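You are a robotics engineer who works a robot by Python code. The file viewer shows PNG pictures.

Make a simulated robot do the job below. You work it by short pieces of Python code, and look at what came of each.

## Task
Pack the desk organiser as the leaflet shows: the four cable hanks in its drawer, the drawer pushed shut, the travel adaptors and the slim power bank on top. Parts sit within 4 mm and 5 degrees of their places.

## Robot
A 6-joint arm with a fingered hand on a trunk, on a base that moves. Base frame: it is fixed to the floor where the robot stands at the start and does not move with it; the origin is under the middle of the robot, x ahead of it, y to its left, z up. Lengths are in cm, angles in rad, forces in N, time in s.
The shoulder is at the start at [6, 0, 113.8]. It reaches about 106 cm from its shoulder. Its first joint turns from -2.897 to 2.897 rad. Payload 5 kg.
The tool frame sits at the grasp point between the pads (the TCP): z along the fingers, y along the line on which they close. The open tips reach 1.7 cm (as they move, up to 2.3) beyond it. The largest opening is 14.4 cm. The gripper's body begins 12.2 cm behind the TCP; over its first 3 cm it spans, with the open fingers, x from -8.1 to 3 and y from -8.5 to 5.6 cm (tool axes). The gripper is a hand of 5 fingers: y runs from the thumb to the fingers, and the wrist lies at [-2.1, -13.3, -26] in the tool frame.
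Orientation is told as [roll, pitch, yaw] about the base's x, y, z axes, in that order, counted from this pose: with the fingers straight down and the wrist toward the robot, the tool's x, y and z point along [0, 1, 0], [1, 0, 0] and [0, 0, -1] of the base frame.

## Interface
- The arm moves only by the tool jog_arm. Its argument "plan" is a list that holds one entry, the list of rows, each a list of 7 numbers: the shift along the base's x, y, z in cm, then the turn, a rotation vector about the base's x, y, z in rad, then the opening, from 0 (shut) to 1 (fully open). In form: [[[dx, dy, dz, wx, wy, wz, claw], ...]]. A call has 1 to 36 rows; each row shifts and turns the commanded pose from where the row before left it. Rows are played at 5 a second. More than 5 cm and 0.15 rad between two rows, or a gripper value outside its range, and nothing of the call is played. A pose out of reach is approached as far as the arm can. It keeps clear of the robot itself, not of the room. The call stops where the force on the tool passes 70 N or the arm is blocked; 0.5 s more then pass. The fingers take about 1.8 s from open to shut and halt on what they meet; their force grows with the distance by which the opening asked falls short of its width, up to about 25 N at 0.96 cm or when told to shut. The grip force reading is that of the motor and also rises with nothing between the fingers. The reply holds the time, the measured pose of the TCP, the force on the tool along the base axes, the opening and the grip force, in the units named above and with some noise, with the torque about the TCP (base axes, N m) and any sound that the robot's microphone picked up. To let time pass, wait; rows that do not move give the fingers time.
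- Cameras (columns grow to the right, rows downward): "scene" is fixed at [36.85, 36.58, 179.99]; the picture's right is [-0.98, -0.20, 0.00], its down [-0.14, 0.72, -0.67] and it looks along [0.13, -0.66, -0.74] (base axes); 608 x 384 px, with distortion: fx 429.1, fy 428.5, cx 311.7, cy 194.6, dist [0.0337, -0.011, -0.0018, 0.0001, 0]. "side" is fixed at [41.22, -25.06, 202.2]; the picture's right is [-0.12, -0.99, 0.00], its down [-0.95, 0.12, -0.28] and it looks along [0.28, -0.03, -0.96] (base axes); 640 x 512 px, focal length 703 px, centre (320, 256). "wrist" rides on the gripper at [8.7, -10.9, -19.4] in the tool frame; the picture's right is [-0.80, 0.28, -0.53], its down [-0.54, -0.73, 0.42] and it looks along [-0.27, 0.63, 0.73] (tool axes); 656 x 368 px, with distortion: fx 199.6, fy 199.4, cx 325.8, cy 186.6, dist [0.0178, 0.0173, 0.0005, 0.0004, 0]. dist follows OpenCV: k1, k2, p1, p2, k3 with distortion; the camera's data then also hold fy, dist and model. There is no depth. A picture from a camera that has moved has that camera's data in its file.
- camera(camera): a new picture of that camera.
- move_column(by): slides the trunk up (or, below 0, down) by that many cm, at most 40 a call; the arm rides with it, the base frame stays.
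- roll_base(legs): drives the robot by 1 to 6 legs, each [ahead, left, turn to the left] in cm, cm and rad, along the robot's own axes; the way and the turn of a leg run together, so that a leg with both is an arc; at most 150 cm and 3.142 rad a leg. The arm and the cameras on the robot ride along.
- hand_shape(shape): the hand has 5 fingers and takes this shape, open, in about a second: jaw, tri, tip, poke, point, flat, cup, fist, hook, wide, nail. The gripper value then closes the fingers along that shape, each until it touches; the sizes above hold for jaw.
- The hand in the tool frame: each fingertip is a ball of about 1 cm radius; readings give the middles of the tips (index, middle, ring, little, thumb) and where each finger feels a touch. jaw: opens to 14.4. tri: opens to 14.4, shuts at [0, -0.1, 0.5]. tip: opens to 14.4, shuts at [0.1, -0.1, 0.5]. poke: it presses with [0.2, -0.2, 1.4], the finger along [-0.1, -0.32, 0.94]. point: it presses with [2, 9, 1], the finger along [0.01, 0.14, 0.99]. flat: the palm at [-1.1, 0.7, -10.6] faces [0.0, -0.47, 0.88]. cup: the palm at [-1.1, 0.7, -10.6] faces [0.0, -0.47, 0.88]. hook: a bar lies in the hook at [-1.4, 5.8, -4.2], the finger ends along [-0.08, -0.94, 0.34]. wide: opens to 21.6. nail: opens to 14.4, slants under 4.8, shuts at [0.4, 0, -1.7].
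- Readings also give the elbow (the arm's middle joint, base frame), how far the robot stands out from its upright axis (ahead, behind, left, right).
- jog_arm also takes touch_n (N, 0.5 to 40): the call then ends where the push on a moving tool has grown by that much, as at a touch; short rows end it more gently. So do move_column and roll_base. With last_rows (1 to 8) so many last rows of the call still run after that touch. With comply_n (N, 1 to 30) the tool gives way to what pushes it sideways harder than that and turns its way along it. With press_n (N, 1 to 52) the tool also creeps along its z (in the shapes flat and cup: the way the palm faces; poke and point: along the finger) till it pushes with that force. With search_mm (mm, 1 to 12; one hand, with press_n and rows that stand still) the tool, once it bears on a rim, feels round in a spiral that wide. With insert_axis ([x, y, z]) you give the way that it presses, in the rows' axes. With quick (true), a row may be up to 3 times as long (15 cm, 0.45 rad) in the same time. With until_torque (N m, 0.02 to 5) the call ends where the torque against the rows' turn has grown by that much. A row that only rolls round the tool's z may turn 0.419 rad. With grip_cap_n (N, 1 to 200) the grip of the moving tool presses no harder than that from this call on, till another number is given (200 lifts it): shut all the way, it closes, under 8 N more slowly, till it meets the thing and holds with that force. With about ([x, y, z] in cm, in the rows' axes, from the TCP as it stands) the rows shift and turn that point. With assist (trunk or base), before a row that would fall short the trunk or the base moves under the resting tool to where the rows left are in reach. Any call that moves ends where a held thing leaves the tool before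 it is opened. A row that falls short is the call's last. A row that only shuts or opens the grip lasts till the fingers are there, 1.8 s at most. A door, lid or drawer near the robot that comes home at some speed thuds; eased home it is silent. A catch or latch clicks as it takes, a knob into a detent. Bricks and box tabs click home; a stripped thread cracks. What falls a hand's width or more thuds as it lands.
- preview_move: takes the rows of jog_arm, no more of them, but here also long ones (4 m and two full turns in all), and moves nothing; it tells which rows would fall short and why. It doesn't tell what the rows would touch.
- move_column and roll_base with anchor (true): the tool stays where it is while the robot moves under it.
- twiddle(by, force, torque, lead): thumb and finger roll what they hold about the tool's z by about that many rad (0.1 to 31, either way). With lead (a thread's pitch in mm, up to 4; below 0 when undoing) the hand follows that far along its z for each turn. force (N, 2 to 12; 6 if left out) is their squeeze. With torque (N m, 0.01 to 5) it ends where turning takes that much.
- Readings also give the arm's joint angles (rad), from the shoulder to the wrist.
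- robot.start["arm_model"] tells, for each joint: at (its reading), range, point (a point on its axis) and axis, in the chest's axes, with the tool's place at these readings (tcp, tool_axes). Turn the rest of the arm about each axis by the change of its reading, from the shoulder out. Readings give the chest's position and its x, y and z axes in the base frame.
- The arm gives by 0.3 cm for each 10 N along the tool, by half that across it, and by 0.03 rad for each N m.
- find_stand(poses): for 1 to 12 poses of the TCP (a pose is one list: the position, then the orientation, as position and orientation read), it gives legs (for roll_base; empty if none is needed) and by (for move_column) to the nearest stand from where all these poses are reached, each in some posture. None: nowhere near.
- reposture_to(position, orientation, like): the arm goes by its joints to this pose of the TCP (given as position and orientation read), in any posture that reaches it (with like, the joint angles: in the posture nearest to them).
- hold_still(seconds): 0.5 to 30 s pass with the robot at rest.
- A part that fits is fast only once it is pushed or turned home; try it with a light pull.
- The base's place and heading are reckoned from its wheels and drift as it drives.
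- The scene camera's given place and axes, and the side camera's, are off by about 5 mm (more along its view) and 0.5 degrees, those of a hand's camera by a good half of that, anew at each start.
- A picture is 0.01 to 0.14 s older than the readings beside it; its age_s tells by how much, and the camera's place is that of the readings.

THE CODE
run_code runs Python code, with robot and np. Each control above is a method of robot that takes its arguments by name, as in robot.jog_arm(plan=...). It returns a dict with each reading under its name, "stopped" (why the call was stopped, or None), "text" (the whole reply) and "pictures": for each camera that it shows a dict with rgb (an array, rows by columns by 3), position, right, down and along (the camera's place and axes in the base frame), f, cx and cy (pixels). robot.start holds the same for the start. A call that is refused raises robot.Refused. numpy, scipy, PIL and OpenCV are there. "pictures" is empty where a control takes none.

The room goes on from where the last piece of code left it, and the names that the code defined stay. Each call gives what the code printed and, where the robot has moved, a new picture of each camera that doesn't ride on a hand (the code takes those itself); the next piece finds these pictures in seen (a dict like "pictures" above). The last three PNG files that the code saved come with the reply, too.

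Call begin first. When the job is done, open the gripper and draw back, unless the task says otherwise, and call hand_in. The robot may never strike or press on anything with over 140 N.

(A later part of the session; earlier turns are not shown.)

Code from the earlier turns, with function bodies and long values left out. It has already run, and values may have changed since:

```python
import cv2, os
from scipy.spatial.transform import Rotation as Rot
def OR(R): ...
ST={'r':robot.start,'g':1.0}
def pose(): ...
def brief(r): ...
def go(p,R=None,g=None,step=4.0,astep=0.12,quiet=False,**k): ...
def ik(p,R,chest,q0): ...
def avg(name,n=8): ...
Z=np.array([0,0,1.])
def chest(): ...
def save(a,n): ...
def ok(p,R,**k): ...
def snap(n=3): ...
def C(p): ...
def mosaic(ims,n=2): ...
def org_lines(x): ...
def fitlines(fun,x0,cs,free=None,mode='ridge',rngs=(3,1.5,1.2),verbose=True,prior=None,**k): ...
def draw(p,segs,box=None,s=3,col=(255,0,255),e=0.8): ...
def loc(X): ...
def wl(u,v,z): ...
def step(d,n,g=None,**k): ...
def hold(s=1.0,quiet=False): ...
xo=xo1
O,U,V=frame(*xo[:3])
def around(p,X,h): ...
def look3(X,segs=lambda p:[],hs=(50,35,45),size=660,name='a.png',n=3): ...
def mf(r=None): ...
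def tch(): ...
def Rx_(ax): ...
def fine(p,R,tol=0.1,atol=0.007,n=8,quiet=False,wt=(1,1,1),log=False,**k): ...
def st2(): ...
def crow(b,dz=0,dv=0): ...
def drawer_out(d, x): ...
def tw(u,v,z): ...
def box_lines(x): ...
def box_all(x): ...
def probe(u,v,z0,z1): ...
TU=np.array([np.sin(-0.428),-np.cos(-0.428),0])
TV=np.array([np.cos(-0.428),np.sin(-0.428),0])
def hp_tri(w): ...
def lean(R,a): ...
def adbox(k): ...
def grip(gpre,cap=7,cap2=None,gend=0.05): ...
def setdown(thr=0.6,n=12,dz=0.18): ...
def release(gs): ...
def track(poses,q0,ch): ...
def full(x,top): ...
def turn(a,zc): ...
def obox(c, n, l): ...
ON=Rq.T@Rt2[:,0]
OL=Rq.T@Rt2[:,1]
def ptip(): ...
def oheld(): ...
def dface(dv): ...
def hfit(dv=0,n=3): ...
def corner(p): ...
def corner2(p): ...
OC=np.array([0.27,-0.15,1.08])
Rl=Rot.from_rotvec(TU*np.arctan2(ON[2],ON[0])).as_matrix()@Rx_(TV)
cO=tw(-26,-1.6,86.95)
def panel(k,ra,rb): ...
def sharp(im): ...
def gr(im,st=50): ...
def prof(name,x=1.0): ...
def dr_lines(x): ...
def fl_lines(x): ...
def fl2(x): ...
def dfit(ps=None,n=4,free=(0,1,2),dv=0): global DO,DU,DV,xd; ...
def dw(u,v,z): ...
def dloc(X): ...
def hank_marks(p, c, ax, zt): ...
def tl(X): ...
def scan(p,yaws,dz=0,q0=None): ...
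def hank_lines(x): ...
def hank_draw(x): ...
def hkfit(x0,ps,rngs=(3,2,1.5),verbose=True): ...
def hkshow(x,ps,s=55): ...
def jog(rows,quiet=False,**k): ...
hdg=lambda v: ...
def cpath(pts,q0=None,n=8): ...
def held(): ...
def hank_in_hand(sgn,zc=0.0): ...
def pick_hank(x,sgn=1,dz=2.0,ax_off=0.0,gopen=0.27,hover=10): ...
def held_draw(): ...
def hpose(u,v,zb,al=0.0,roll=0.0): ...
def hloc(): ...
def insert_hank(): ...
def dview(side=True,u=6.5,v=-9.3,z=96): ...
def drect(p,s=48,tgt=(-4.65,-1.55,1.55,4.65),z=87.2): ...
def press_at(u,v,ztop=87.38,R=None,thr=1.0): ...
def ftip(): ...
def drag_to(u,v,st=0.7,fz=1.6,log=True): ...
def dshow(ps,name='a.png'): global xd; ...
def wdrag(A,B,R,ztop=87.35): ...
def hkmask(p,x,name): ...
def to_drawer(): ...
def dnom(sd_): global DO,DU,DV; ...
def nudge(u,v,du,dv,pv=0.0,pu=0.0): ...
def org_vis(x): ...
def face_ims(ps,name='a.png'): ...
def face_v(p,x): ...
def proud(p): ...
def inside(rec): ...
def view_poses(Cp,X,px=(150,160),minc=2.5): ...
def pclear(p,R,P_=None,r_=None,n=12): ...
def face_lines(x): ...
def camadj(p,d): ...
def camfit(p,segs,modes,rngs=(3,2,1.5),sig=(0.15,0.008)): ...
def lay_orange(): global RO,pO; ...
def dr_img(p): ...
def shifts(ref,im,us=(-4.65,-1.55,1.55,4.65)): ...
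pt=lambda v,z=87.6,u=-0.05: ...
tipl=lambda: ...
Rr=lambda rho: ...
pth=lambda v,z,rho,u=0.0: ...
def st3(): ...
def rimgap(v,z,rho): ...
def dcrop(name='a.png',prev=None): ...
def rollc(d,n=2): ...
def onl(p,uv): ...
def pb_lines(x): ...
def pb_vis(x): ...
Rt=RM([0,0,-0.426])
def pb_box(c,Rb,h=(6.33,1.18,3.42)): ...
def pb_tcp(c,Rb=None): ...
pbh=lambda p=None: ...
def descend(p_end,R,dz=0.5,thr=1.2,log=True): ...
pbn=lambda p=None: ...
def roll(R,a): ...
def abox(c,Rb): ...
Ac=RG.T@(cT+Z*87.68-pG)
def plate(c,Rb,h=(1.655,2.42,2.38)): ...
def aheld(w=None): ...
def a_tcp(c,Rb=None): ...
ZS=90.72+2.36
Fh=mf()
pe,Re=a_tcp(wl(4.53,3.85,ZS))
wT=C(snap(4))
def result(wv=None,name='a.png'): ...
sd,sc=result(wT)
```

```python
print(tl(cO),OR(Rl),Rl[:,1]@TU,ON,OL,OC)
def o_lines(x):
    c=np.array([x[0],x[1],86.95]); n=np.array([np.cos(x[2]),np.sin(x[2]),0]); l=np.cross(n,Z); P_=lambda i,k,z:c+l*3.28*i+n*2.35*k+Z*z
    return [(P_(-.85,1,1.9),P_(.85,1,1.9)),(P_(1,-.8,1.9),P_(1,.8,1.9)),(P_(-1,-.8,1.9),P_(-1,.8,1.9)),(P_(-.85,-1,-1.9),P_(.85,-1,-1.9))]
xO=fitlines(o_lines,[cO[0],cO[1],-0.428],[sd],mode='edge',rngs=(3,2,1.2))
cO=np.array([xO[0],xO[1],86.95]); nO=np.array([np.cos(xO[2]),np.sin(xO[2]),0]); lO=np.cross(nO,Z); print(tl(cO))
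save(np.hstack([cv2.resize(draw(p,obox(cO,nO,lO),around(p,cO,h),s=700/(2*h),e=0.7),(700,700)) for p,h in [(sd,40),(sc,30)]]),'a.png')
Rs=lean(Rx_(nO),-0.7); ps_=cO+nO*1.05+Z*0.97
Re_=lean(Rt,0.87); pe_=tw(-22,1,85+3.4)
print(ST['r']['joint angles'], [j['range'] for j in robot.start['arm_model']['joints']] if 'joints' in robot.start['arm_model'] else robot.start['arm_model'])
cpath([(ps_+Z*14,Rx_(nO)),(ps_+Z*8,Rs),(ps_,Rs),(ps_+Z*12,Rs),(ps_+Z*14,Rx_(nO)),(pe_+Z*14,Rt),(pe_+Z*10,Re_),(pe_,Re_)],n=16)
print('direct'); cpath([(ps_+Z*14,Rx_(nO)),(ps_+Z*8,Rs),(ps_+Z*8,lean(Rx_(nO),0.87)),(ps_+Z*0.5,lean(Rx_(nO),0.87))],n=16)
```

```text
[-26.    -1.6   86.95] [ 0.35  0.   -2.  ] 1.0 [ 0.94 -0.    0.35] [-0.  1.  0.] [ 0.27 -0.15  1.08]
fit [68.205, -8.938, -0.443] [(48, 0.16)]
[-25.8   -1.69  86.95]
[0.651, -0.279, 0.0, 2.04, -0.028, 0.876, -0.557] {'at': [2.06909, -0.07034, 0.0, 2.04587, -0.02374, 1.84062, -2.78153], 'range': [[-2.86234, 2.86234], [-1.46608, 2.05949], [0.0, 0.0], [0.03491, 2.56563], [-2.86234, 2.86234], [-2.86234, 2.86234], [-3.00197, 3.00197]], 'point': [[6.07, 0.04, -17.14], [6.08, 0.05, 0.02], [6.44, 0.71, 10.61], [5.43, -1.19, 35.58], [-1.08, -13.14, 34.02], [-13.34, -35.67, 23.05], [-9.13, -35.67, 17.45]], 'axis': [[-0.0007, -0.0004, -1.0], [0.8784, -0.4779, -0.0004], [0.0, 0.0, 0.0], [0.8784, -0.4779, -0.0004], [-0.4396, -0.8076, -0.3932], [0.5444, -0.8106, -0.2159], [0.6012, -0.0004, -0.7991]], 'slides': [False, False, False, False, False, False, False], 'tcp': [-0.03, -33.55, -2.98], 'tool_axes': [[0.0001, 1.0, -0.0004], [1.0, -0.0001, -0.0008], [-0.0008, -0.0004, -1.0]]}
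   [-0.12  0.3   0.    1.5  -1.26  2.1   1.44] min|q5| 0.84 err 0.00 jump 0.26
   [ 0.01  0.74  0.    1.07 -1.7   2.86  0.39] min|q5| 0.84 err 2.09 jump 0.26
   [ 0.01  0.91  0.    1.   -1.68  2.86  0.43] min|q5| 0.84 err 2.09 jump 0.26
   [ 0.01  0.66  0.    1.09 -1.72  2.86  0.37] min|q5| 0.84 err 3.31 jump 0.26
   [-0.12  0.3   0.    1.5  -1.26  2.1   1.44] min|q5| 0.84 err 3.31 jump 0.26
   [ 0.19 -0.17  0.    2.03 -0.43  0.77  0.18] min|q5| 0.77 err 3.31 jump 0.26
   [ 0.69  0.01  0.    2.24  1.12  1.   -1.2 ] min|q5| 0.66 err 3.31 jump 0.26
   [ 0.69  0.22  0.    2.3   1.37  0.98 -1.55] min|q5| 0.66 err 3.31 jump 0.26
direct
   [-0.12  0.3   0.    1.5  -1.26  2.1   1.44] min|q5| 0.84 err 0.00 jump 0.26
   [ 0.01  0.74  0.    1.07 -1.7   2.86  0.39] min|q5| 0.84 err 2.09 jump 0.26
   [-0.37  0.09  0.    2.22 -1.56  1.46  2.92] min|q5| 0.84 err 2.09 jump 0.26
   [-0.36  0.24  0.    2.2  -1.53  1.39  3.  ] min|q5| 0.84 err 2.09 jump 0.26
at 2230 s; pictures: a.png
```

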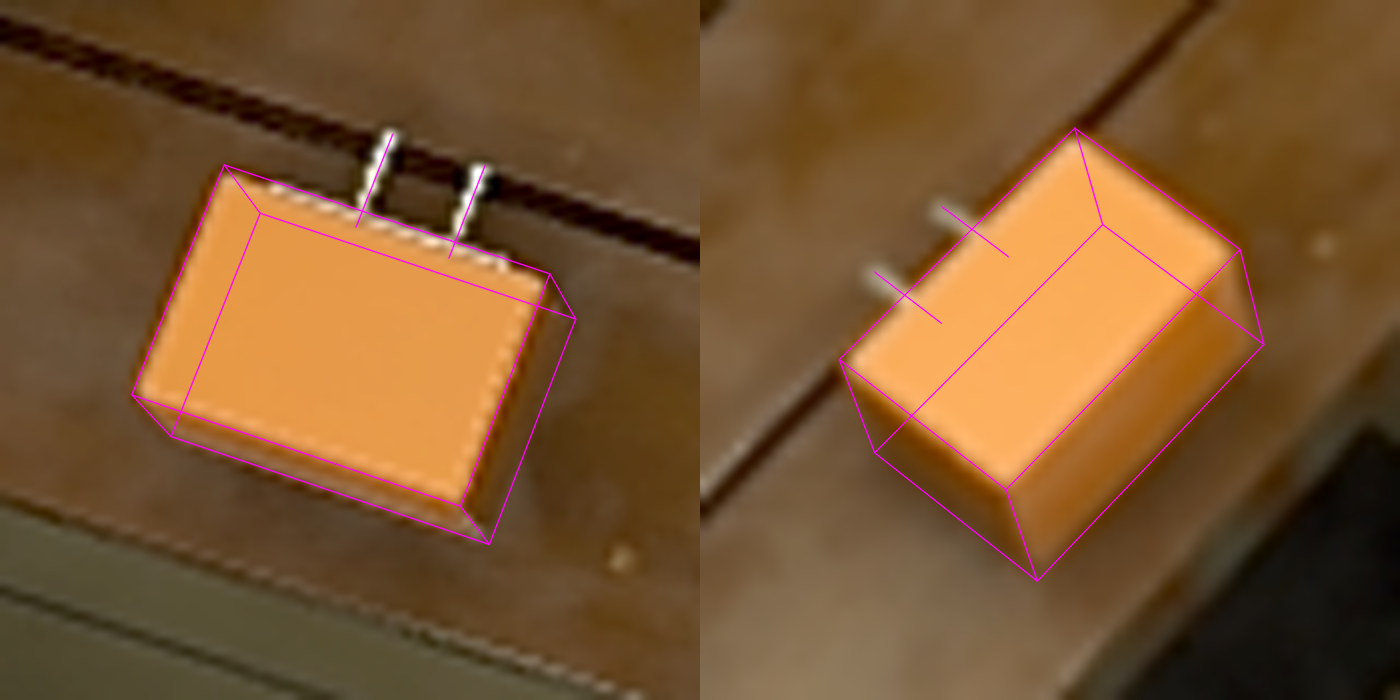

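```python
c2=tw(-22,1.5,86.95)
Rs2=lean(Rt,-0.7); ps2=c2-TU*1.05+Z*0.97
cpath([(cO+Z*14,Rx_(nO)),(cO+Z*1.2,Rx_(nO)),(cO+Z*6,Rx_(nO)),(c2+Z*6,Rt),(c2+Z*1.2,Rt),(ps2+Z*8,Rs2),(ps2,Rs2),(ps2+Z*8,Rs2),(ps2+Z*8,Re_),(pe_,Re_)],n=16)
for dz in (10,16,22):
    q,e=ik(ps_,Rs,chest()+Z*dz,np.array([0,0.9,0,1,-1.68,2.6,0.43])); print(dz,q,e)
P_,r_=hp_tri(8.3)
for p,R in [(ps2,Rs2),(pe_,Re_)]:
    X=p+P_@R.T; print(np.c_[np.array([tl(x) for x in X]),r_][[0,1,2,7,8,9,11,12,14,15,16,19,20]])
print(tl(wl(-11.5,0,0)),tl(wl(11.5,0,0)))
```

```text
[-0.13  0.28  0.    1.55 -1.23  2.07  1.48] min|q5| 0.84 err 0.00 jump 0.26
   [-0.13  0.39  0.    1.73 -1.06  1.72  1.8 ] min|q5| 0.84 err 0.00 jump 0.26
   [-0.13  0.34  0.    1.67 -1.12  1.85  1.69] min|q5| 0.84 err 0.00 jump 0.26
   [ 0.19 -0.07  0.    2.17 -0.47  0.5   0.38] min|q5| 0.50 err 0.00 jump 0.26
   [ 0.19  0.01  0.    2.22 -0.57  0.36  0.56] min|q5| 0.36 err 0.00 jump 0.26
   [-0.2   0.16  0.    1.95 -1.42  1.27  0.6 ] min|q5| 0.36 err 0.00 jump 0.26
   [-0.2   0.28  0.    2.02 -1.48  1.17  0.83] min|q5| 0.36 err 0.00 jump 0.26
   [-0.2   0.16  0.    1.95 -1.42  1.27  0.6 ] min|q5| 0.36 err 0.00 jump 0.26
   [ 0.66  0.06  0.    2.25  1.21  0.97 -1.27] min|q5| 0.36 err 0.00 jump 0.29
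   [ 0.69  0.22  0.    2.3   1.37  0.98 -1.55] min|q5| 0.36 err 0.00 jump 0.29
10 [ 0.01  1.04  0.    1.03 -1.32  2.47  0.83] 6.893338374121532e-13
16 [ 0.01  1.14  0.    1.01 -1.22  2.34  0.95] 4.8514023321211307e-14
22 [ 0.01  1.25  0.    0.95 -1.16  2.25  1.03] 1.4914502504103572e-10
[[-23.66   6.6   86.76   0.9 ]
 [-21.82   6.6   88.31   0.9 ]
 [-22.78  -3.6   87.61   1.1 ]
 [-24.58  -4.27  89.76   1.2 ]
 [-27.55  -4.74  93.27   1.4 ]
 [-23.98   2.3   94.46   1.1 ]
 [-23.23   2.    96.66   1.  ]
 [-23.     5.    96.86   1.  ]
 [-25.1    5.5  100.59   1.6 ]
 [-27.48   1.49 102.49   2.  ]
 [-31.54  -2.02  96.45   2.2 ]
 [-42.18  -9.44  97.15   3.  ]
 [-38.17 -11.83 109.16   7.  ]]
[[-23.17   6.1   88.99   0.9 ]
 [-21.62   6.1   87.16   0.9 ]
 [-22.3   -4.1   88.14   1.1 ]
 [-20.15  -4.77  89.95   1.2 ]
 [-16.64  -5.22  92.91   1.4 ]
 [-15.46   1.81  89.34   1.1 ]
 [-13.26   1.52  88.58   1.  ]
 [-13.07   4.52  88.35   1.  ]
 [ -9.34   5.03  90.45   1.6 ]
 [ -7.43   1.03  92.84   2.  ]
 [-13.47  -2.48  96.9    2.2 ]
 [-12.76  -9.88 107.56   3.  ]
 [ -0.75 -12.26 103.56   7.  ]]
[-32.07  15.85   0.  ] [-9.15 13.93  0.  ]
at 2230 s; pictures: none, as the robot has not moved
```

```python
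jog([[0,0,0,0,0,0,0.58]],quiet=True); Ro=Rx_(nO); pg=cO+Z*1.05+lO*0.1
go(cO+Z*15,Ro,quiet=True); go(pg+Z*4,Ro,step=2.5,quiet=True); fine(pg+Z*3.2,Ro,tol=0.15,n=3); hold(0.8,True); F0=mf()
go(pg,Ro,step=0.7,quiet=True); fine(pg,Ro,tol=0.15,n=3); hold(0.8,True); print(mf()-F0,tch())
grip(0.5,6,12,gend=0.2); pG,RG=pose(); OC=RG.T@(cO-pG); ON=RG.T@nO; OL=RG.T@lO
step(Z*4,5,quiet=True); hold(0.8,True); print(mf()-F0,tch())
Rd=Rot.from_rotvec(Z*(-0.428+np.pi/2-xO[2])).as_matrix()@RG; pd=c2-Rd@OC
go(pd+Z*4,Rd,step=1.5,astep=0.08,quiet=True); go(pd+Z*0.9,Rd,step=1,quiet=True); fine(pd+Z*0.6,Rd,tol=0.15,n=3); setdown()
release([0.45,0.5,0.58]); step(Z*9,6,quiet=True); go(tw(-8,-2,104),Rt,quiet=True); hold(0.5,True)
sd=C(avg('side',8)); sc=C(avg('scene',6))
save(np.hstack([cv2.resize(draw(p,obox(c2,-TU,TV),around(p,c2,h),s=700/(2*h),e=0.7),(700,700)) for p,h in [(sd,40),(sc,30)]]),'a.png')
```

```text
fine: err [-0.06  0.09  0.08] [-0.003, 0.001, -0.0] it 2
fine: err [0.04 0.02 0.09] [-0.003, 0.001, -0.0] it 1
[-0.06 -0.16  0.  ] None
grip w 6.03 gf 11.5 touch: [[1.15, 3.24, 0.58], [-1.07, 3.25, 0.51], -, -, [0.08, -3.38, 0.39]]
[-0.21 -0.43 -1.2 ] touch: [[1.24, 3.24, 0.57], [-1.13, 3.19, 0.46], -, -, [0.05, -3.36, 0.42]]
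fine: err [0.1  0.03 0.08] [0.001, 0.005, -0.005] it 2
down at [ 69.71 -13.7   88.08] F0 -0.89 F [-0.46 -0.03  2.42] 4
released 8.35 None
at 2267 s; pictures: scene, side, a.png
```

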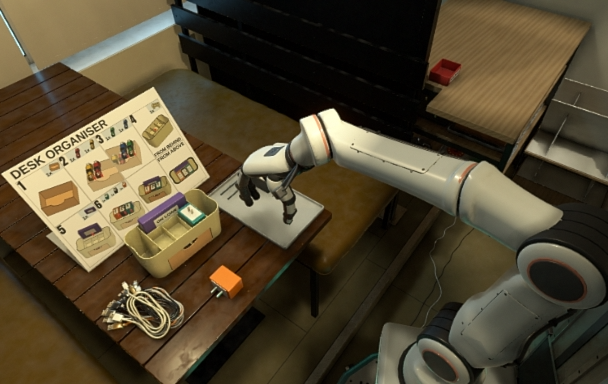

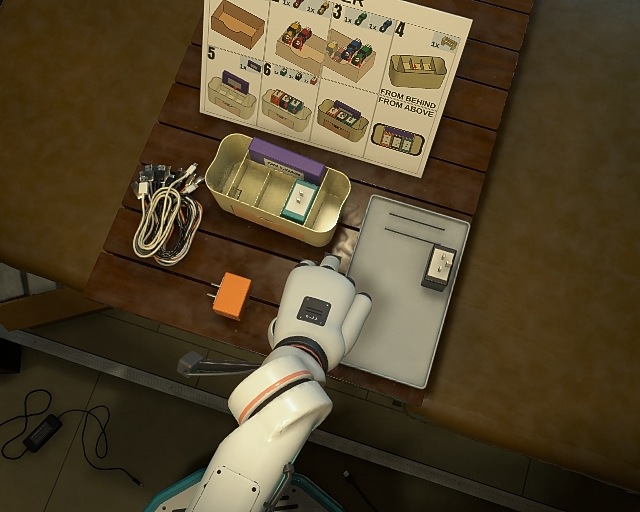

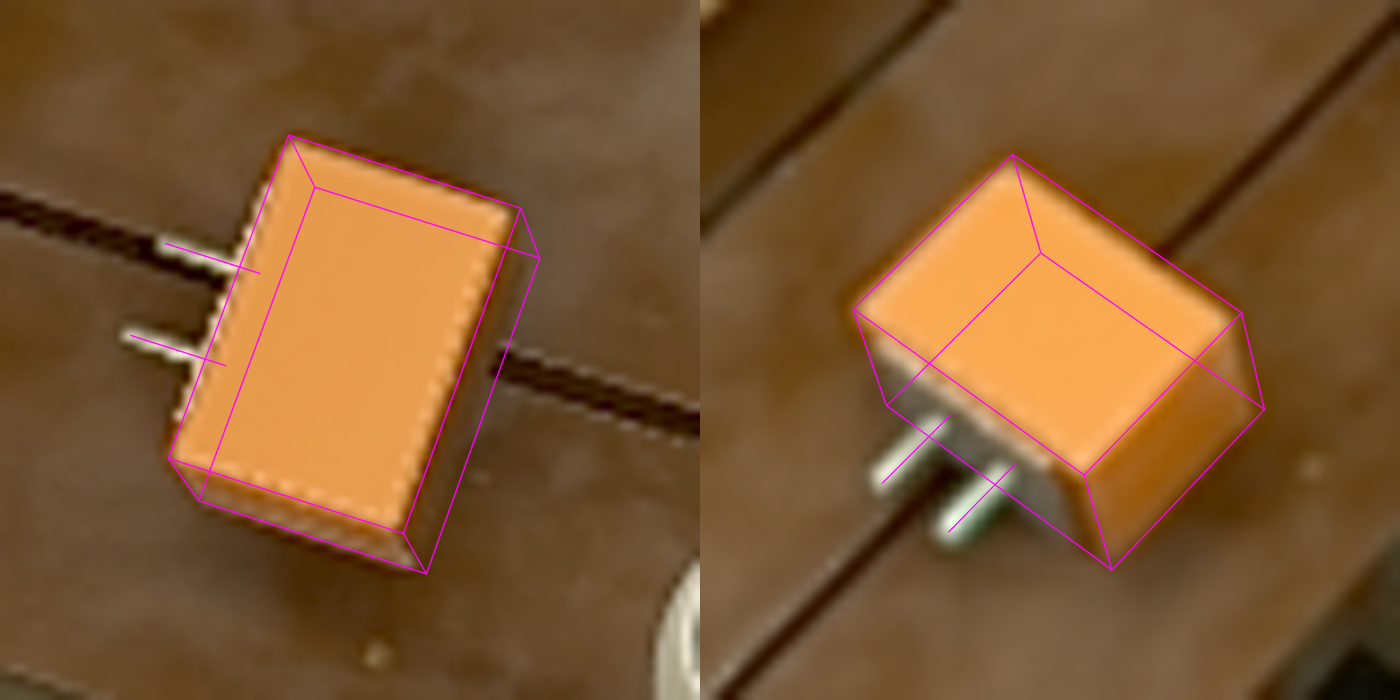

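```python
c2=c2-TU*0.08; ps2=c2-TU*1.05+Z*0.97+TV*0.1
go(ps2+Z*12,Rt,quiet=True); go(ps2+Z*7,Rs2,step=2,astep=0.08,quiet=True); go(ps2+Z*3.5,Rs2,step=1.5,quiet=True); fine(ps2+Z*3.2,Rs2,tol=0.15,n=3); hold(0.8,True); F0=mf()
go(ps2+Z*0.4,Rs2,step=0.6,quiet=True); fine(ps2,Rs2,tol=0.12,n=4); hold(0.8,True); print(mf()-F0,tch())
grip(0.5,6,12,gend=0.2); pG,RG=pose(); OC=RG.T@(c2-pG); ON=RG.T@(-TU); OL=RG.T@TV; print(mf()-F0)
step(Z*6,6,quiet=True); hold(0.8,True); print(mf()-F0,tch())
ps=look3(pose()[0],lambda p:oheld(),hs=(70,30,45),n=4)
```

```text
fine: err [-0.1   0.07 -0.01] [0.003, -0.001, 0.003] it 2
fine: err [0.05 0.04 0.06] [0.004, 0.001, 0.001] it 4
[ 0.06 -0.02  0.12] None
grip w 6.03 gf 11.8 touch: [[1.27, 3.24, 0.61], [-1.26, 3.16, 0.53], -, -, [-0.01, -3.29, 0.45]]
[-0.08  0.09 -0.06]
[-0.24 -0.33 -1.05] touch: [[1.16, 3.31, 0.5], [-1.34, 3.16, 0.54], -, -, [0.02, -3.34, 0.36]]
at 2286 s; pictures: scene, side, a.png
```

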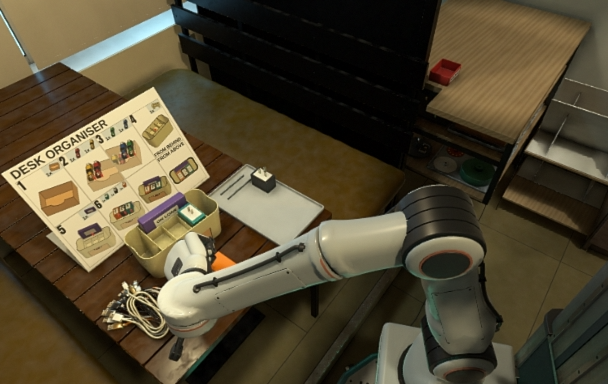

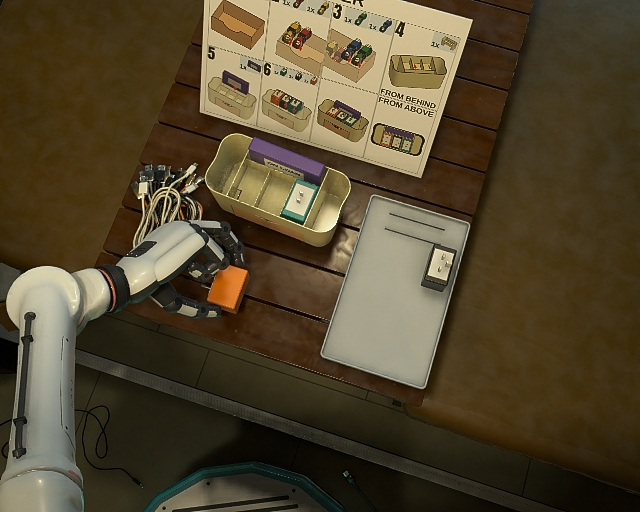

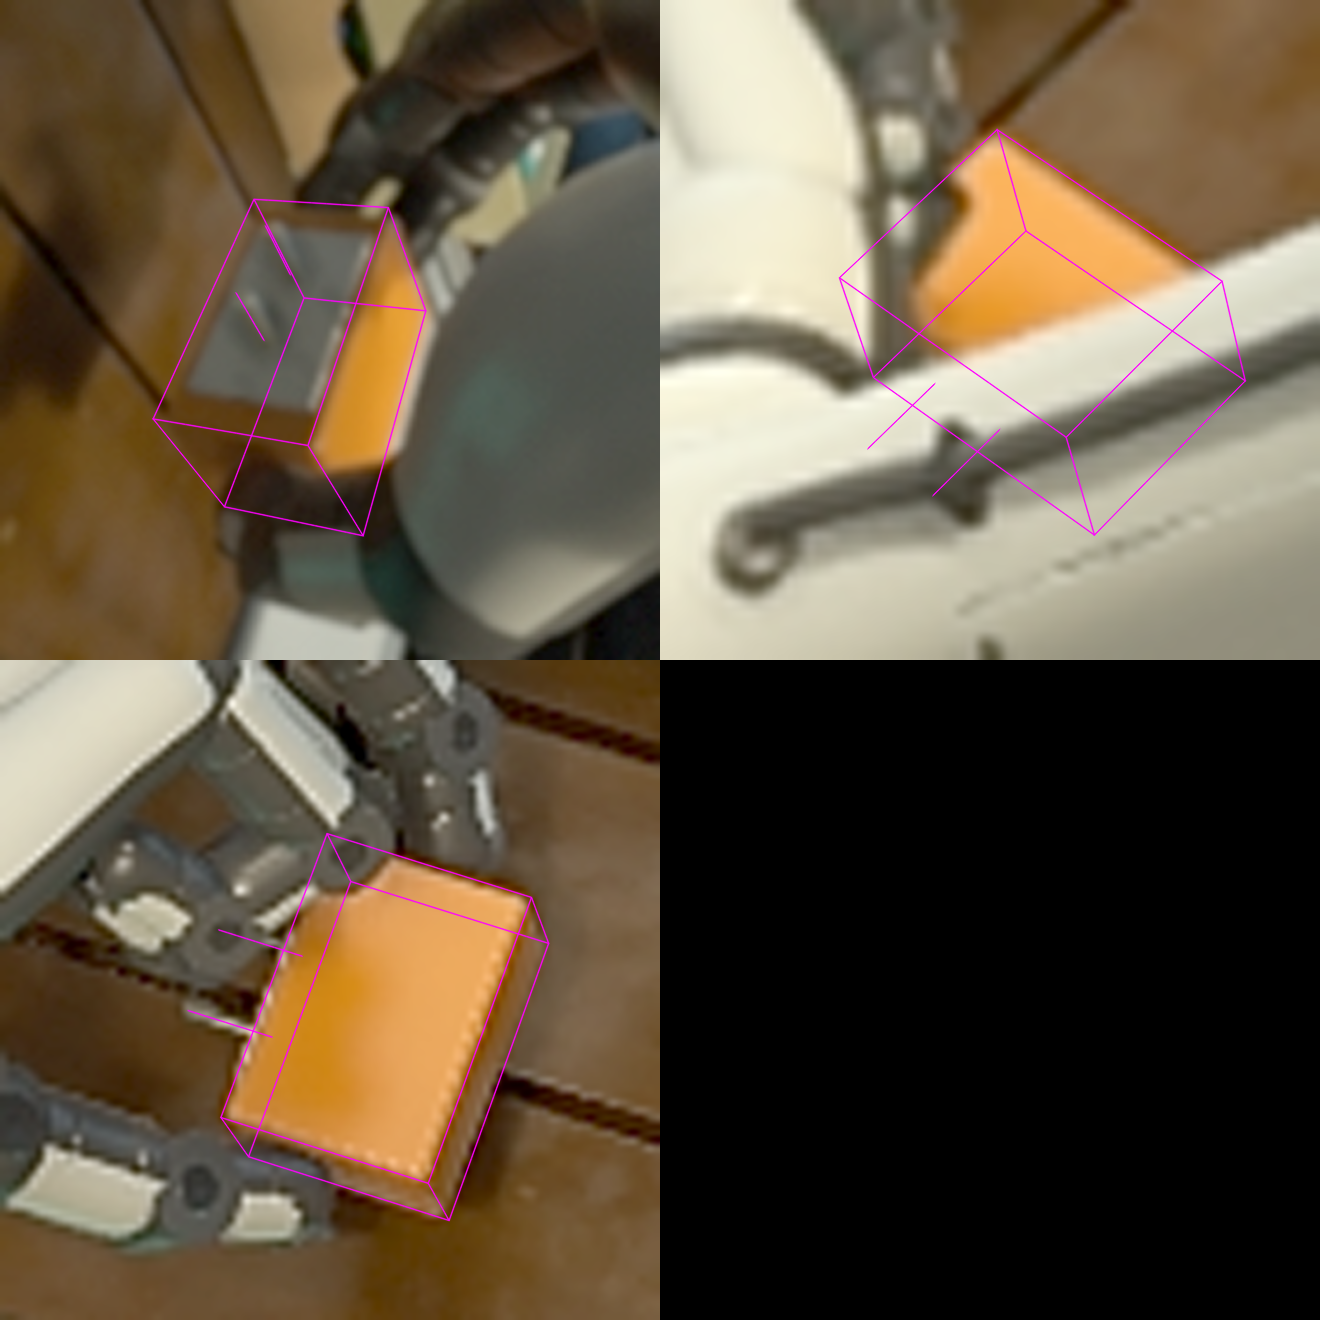

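```python
Rd=Rot.from_rotvec(TV*np.pi/2).as_matrix()@RG; c3=tw(-22,1.5,87.36); pd=c3-Rd@OC; print(Rd@ON,pd)
go(pose()[0]+Z*2,quiet=True); assert ok(pd+Z*7,Rd); go(pd+Z*7,Rd,step=1.5,astep=0.06,quiet=True); go(pd+Z*1.2,Rd,step=1,quiet=True); fine(pd+Z*0.8,Rd,tol=0.15,n=3)
ps=look3(c3,lambda p:oheld(),hs=(70,30,45),n=4); print(tch())
```

```text
[0. 0. 1.] [ 69.24 -14.69  88.47]
fine: err [0.08 0.07 0.07] [0.005, -0.002, 0.002] it 1
touch: [[1.24, 3.27, 0.6], [-1.36, 3.2, 0.52], -, -, [-0.08, -3.34, 0.34]]
at 2295 s; pictures: scene, side, a.png
```

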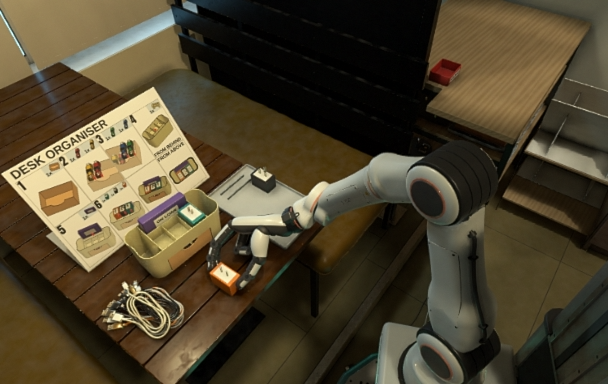

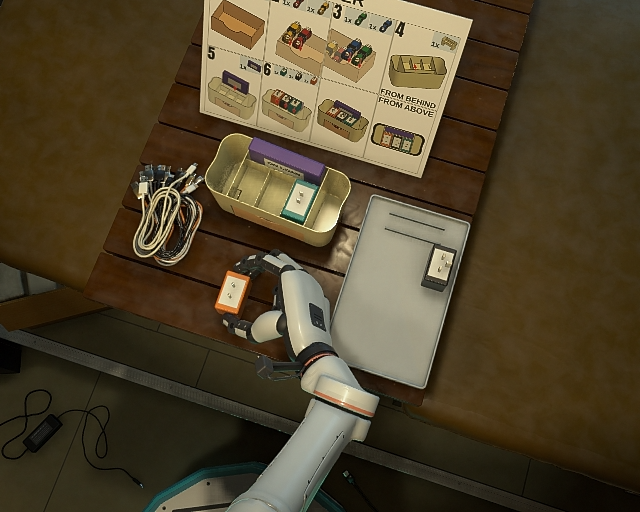

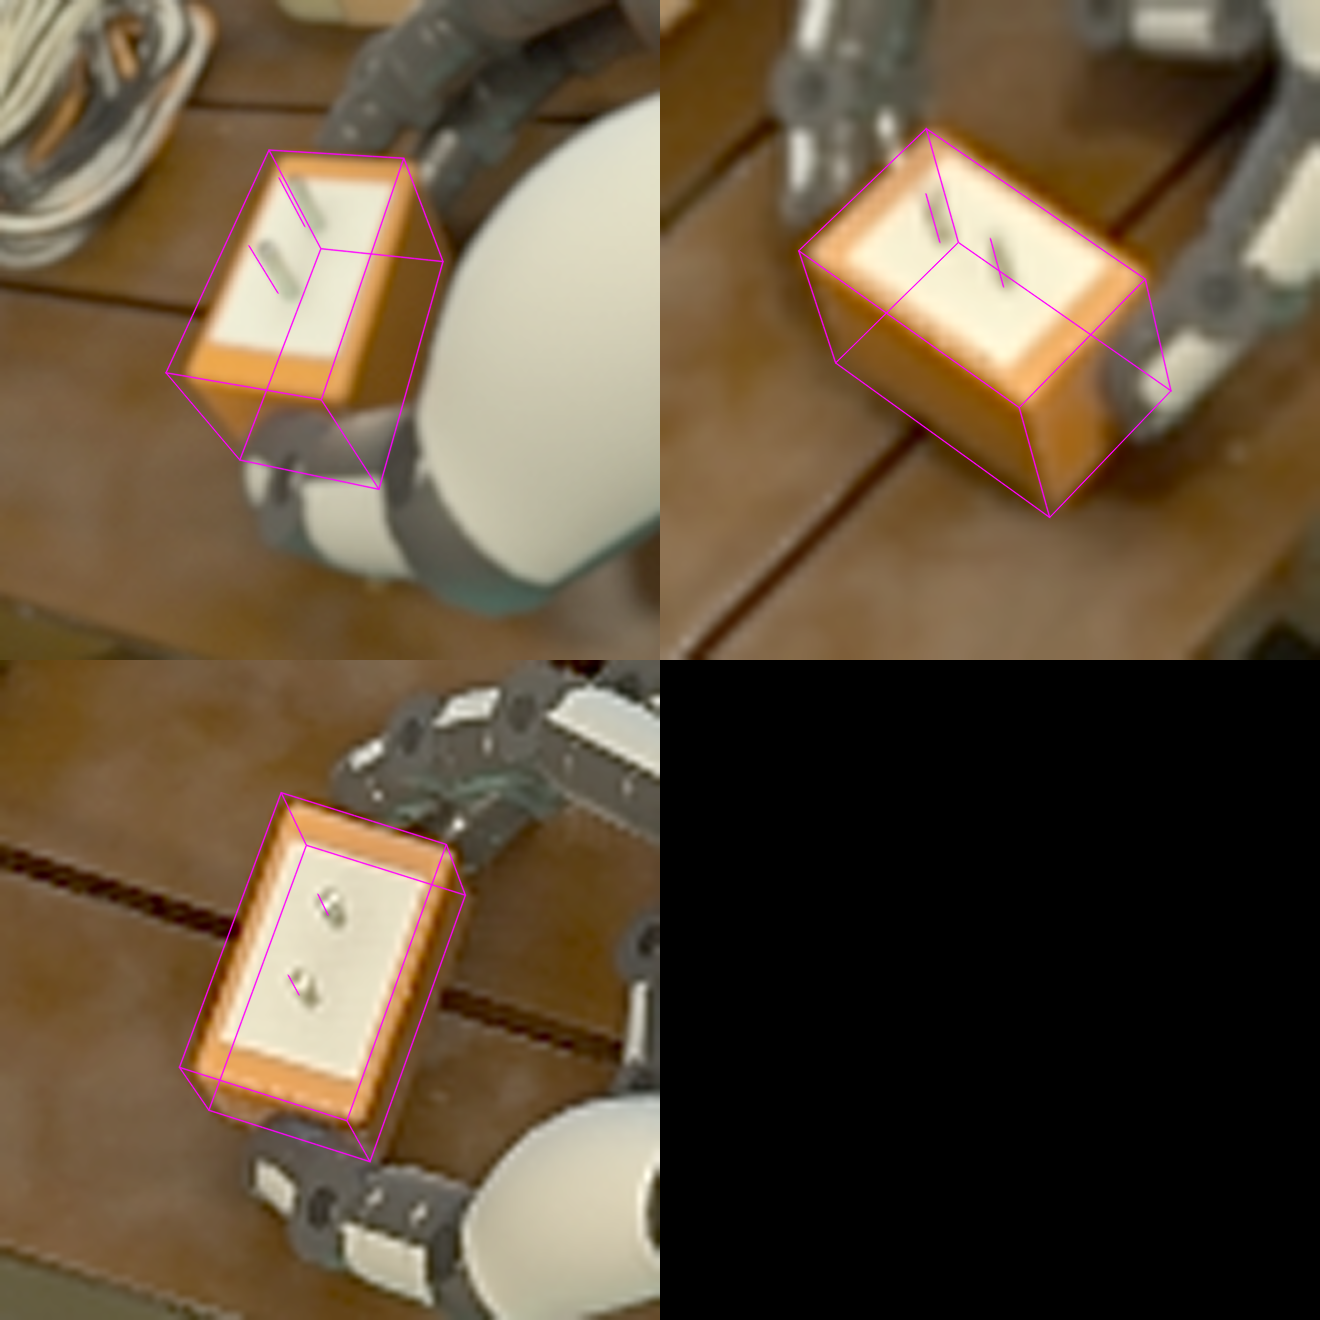

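```python
setdown(dz=0.15); print(tch(), pose()[0]+pose()[1]@OC)
jog([[0,0,0,0,0,0,0.2]]*3,grip_cap_n=3,quiet=True); release([0.45,0.5,0.58]); step(Z*9+TU*2,6,quiet=True); go(tw(-6,-2,104),Rt,quiet=True); hold(0.5,True)
sd=C(avg('side',8)); sc=C(avg('scene',6))
xO=fitlines(box_lines,[c3[0],c3[1],-0.428,2.42,1.655,89.77,85],[sd],free=[0,1,2],mode='edge',rngs=(2,1.5,1.2))
cO=np.array([xO[0],xO[1],87.38]); lO=np.array([np.cos(xO[2]),np.sin(xO[2]),0]); RO_=np.array([np.cross(lO,Z),lO,Z]).T; print(tl(cO))
save(np.hstack([cv2.resize(draw(p,abox(cO,RO_)+plate(cO,RO_),around(p,cO,h),s=700/(2*h),e=0.7),(700,700)) for p,h in [(sd,40),(sc,30)]]),'a.png')
```

```text
down at [ 69.46 -14.73  88.4 ] F0 -0.76 F [-0.08 -0.09  0.48] 5
touch: [[1.2, 3.2, 0.58], [-1.22, 3.14, 0.48], -, -, [-0.04, -3.4, 0.39]] [ 69.76 -13.75  87.3 ]
released 8.36 None
fit [69.644, -13.791, -0.422, 2.42, 1.655, 89.77, 85.0] [(47, 0.1)]
[-21.98   1.63  87.38]
at 2311 s; pictures: scene, side, a.png
```

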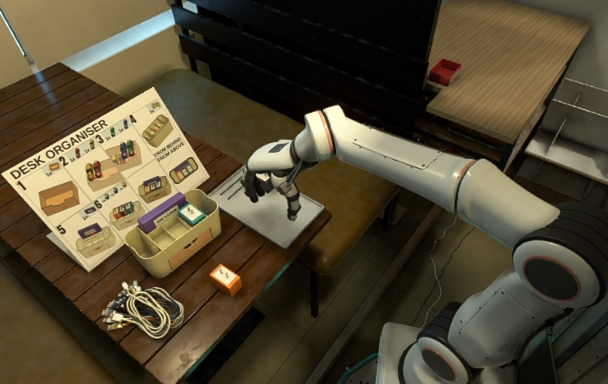

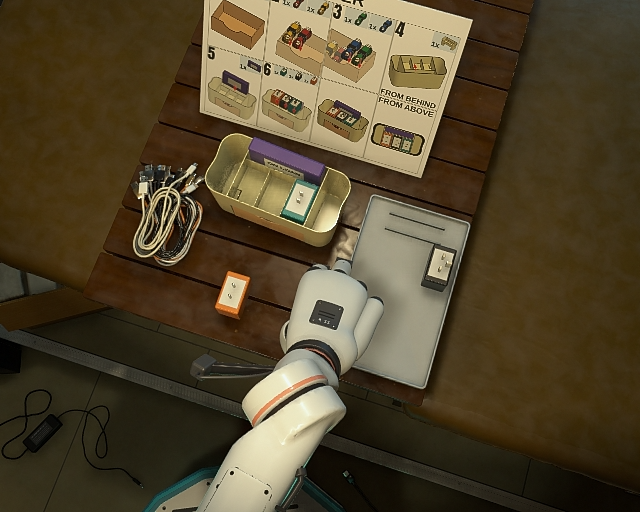

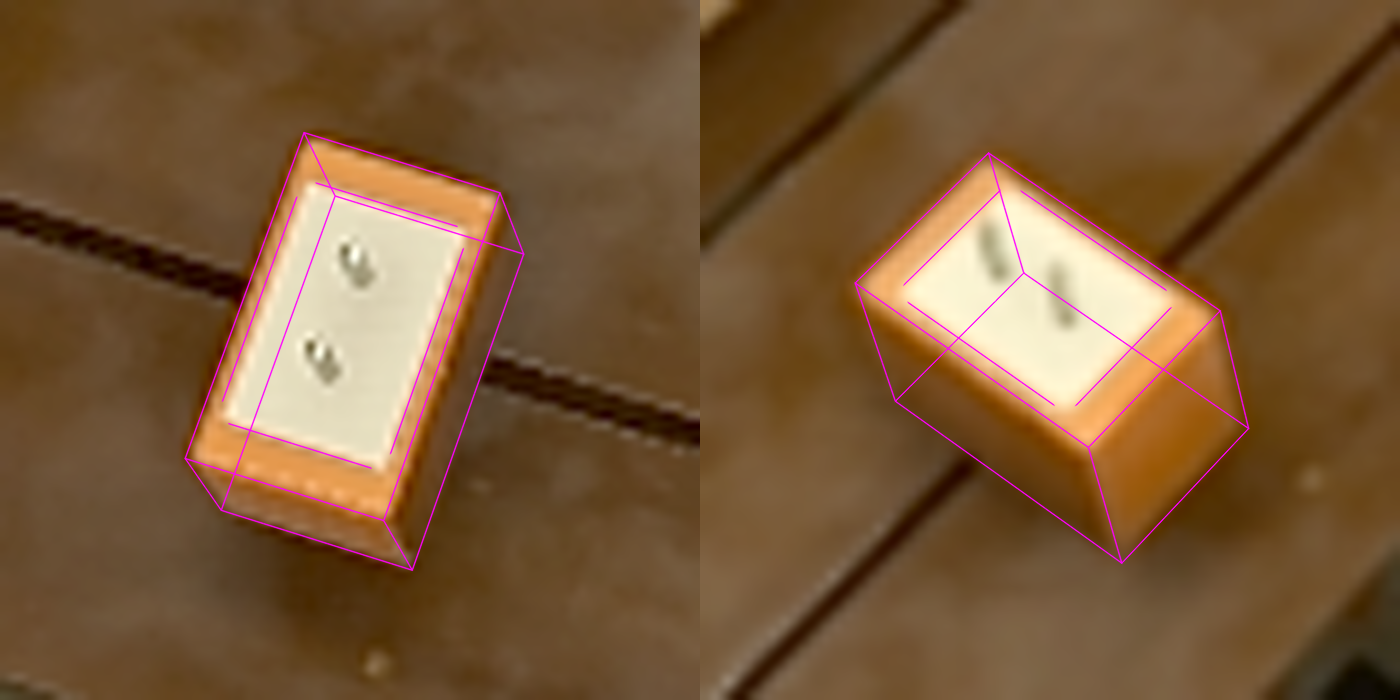

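```python
Rg=roll(Rx_(lO),0.08); pg=np.r_[cO[:2],89.38]+RO_[:,0]*0.12
cpath([(pg+Z*12,Rg),(pg,Rg),(pg+Z*14,Rg),(wl(-4.53,3.8,103),roll(Rx_(V),0.08)),(wl(-4.53,3.8,95.5),roll(Rx_(V),0.08))])
jog([[0,0,0,0,0,0,0.39]],quiet=True)
go(pg+Z*13,Rg,quiet=True); go(pg+Z*4.5,Rg,step=2.5,quiet=True); fine(pg+Z*3.5,Rg,tol=0.15,n=3); hold(1,True); F0=mf()
go(pg,Rg,step=0.7,quiet=True); fine(pg,Rg); hold(1,True); print(mf()-F0,tch()); w0=C(snap(4))
grip(0.31,5,8,gend=0.1); hold(1,True); print(mf()-F0); pG,RG=pose(); w1=C(snap(4))
step(Z*1.0,4,quiet=True); step(Z*3,4,quiet=True); hold(1.5,True); print(mf()-F0,ST['r']['width'],tch()); w2=C(snap(4))
Ac=RG.T@(cO-pG); AR=RG.T@RO_; print(Ac,AR[:,2])
bx=around(w1,cO+Z*1.5,55)
save(np.hstack([draw(w0,abox(cO,RO_)+plate(cO,RO_),bx,s=4.4,e=0.6)]+[draw(w,aheld(w),bx,s=4.4,e=0.6) for w in (w1,w2)]),'a.png')
```

```text
[-0.    0.27  0.    1.53 -1.14  1.94  1.42] min|q5| 0.82 err 0.00 jump 0.48
   [-0.    0.36  0.    1.71 -1.01  1.63  1.7 ] min|q5| 0.82 err 0.00 jump 0.48
   [-0.    0.26  0.    1.49 -1.18  2.    1.36] min|q5| 0.82 err 0.00 jump 0.48
   [ 0.06  1.07  0.    0.21 -1.77  2.75  0.6 ] min|q5| 0.82 err 0.64 jump 0.48
   [ 0.07  1.26  0.    0.03 -1.87  2.86  0.5 ] min|q5| 0.82 err 0.69 jump 0.48
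fine: err [-0.01 -0.11 -0.01] [-0.002, -0.001, -0.004] it 3
fine: err [-0.05  0.07  0.  ] [-0.001, -0.002, 0.0] it 4
[-0.11  0.17  0.04] None
grip w 3.71 gf 7.4 touch: [[1.24, 1.97, 0.61], [-1.32, 1.9, 0.52], -, -, [0.12, -2.11, 0.33]]
[-0.    0.17 -0.15]
[ 0.09 -0.09 -0.96] 3.57 touch: [[1.19, 2.0, 0.6], [-1.14, 1.99, 0.6], -, -, [-0.06, -2.06, 0.37]]
[0.07 0.07 1.99] [ 0.   -0.08 -1.  ]
at 2336 s; pictures: scene, side, a.png
```

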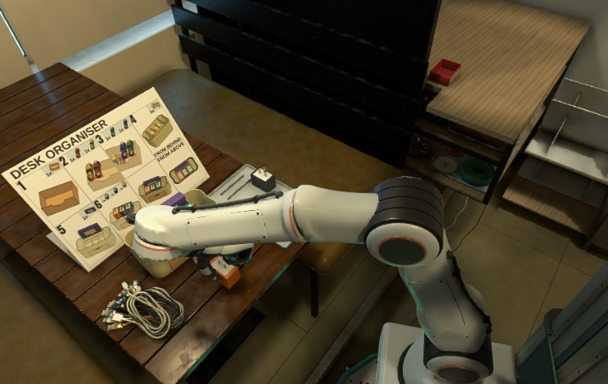

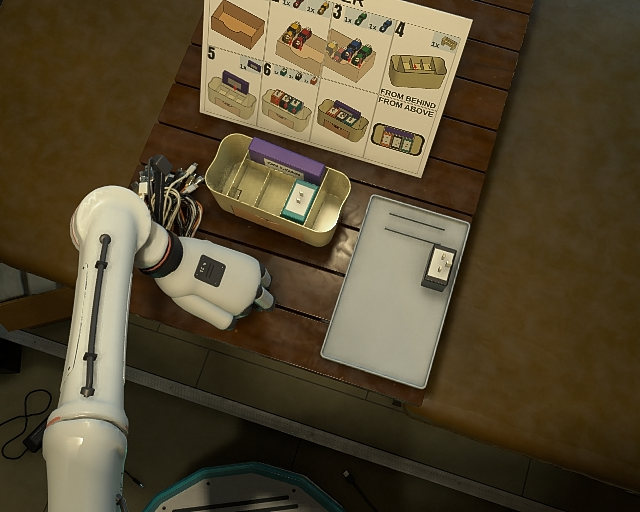

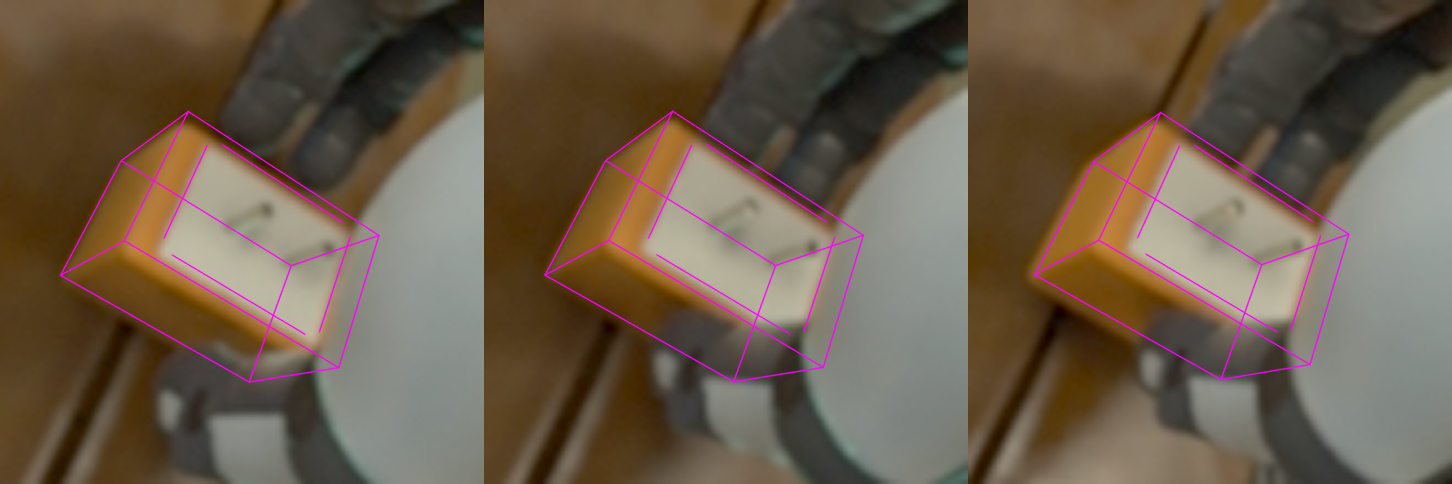

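```python
Ac[1]-=0.05
for dz in (6,10,14,18,22):
    out=[]
    for z in (ZS+5.5,ZS):
        p,R=a_tcp(wl(-4.53,3.82,z)); q,e=ik(p,R,chest()+Z*dz,np.array([0.07,1.0,0,0.7,-1.4,2.3,0.9])); out.append((q.round(2).tolist(),round(e,3)))
    print(dz,out)
print(ST['r']['text'])
```

```text
6 [([0.07, 0.94, 0.0, 0.64, -1.33, 2.24, 1.16], np.float64(0.0)), ([0.07, 0.94, 0.0, 0.78, -1.2, 2.06, 1.34], np.float64(0.0))]
10 [([0.07, 0.94, 0.0, 0.75, -1.23, 2.1, 1.29], np.float64(0.0)), ([0.07, 0.96, 0.0, 0.85, -1.14, 1.95, 1.43], np.float64(0.0))]
14 [([0.07, 0.95, 0.0, 0.82, -1.16, 1.99, 1.4], np.float64(0.0)), ([0.07, 0.99, 0.0, 0.89, -1.1, 1.86, 1.52], np.float64(0.0))]
18 [([0.07, 0.98, 0.0, 0.87, -1.11, 1.89, 1.49], np.float64(0.0)), ([0.07, 1.03, 0.0, 0.91, -1.06, 1.78, 1.58], np.float64(0.0))]
22 [([0.07, 1.02, 0.0, 0.9, -1.08, 1.81, 1.56], np.float64(0.0)), ([0.07, 1.09, 0.0, 0.92, -1.04, 1.71, 1.64], np.float64(0.0))]
clock: 2336.0
position: [69.28, -13.98, 93.43]
orientation: [0.002, 0.08, -1.992]
ft_force: [-1.7, -0.2, -0.8]
mean force: [-0.17, -0.17, -0.62]
wrist_torque: [0.01, 0.02, -0.03]
width: 3.57
grip_force: 7.7
shape: tri
fingertips: [[1.22, 2.8, 0.49], [-1.2, 2.86, 0.61], [-3.59, -0.59, -9.35], [-5.28, -0.8, -10.05], [0.06, -2.88, 0.37]]
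touch: [[1.18, 2.05, 0.57], [-1.19, 1.98, 0.59], -, -, [0.06, -1.99, 0.42]]
joint angles: [0.0, 0.312, 0.0, 1.667, -1.045, 1.723, 1.607]
elbow: [32.66, -2.77, 132.97]
trunk travel left (down, up): [-41.6, 17.4]
robot x, y, heading: [11.98, -2.66, 0.0]
stands out: [71.6, 31.9, 31.9, 31.9]
chest position: [12.22, -2.93, 100.62]
chest axes: [[1.0, 0.0022, -0.0011], [-0.0022, 1.0, -0.0003], [0.0011, 0.0003, 1.0]]
at 2336 s; pictures: none, as the robot has not moved
```

```python
r=robot.move_column(by=10); ST['r']=r; brief(r); print(chest(),tch())
p1,R1=a_tcp(wl(-4.53,3.83,ZS+4.9)); assert ok(np.r_[p1[:2],103],R1)
go(np.r_[p1[:2],103],R1,step=2,astep=0.04,quiet=True); go(p1+Z*0.5,R1,step=1,quiet=True); fine(p1,R1); hold(1,True); Fh=mf(); print(Fh-F0,tch())
ps=look3(wl(-4.53,3.8,96),lambda p:aheld()+org_lines(xo),hs=(65,30,45),n=8)
```

```text
pos [ 69.52 -13.94 103.45] ori [0.002, 0.078, -1.992] F [0.1, 0.7, -0.8] T [-0.01, -0.02, -0.02] w 3.57 gf 8.2 stop None
[ 12.32  -2.89 110.54] touch: [[1.25, 2.05, 0.58], [-1.2, 1.99, 0.55], -, -, [0.0, -2.01, 0.34]]
fine: err [0.08 0.02 0.01] [0.003, -0.001, 0.003] it 5
[ 0.25 -0.09 -0.94] touch: [[1.12, 2.0, 0.68], [-1.22, 1.94, 0.61], -, -, [0.0, -2.1, 0.46]]
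at 2346 s; pictures: scene, side, a.png
```

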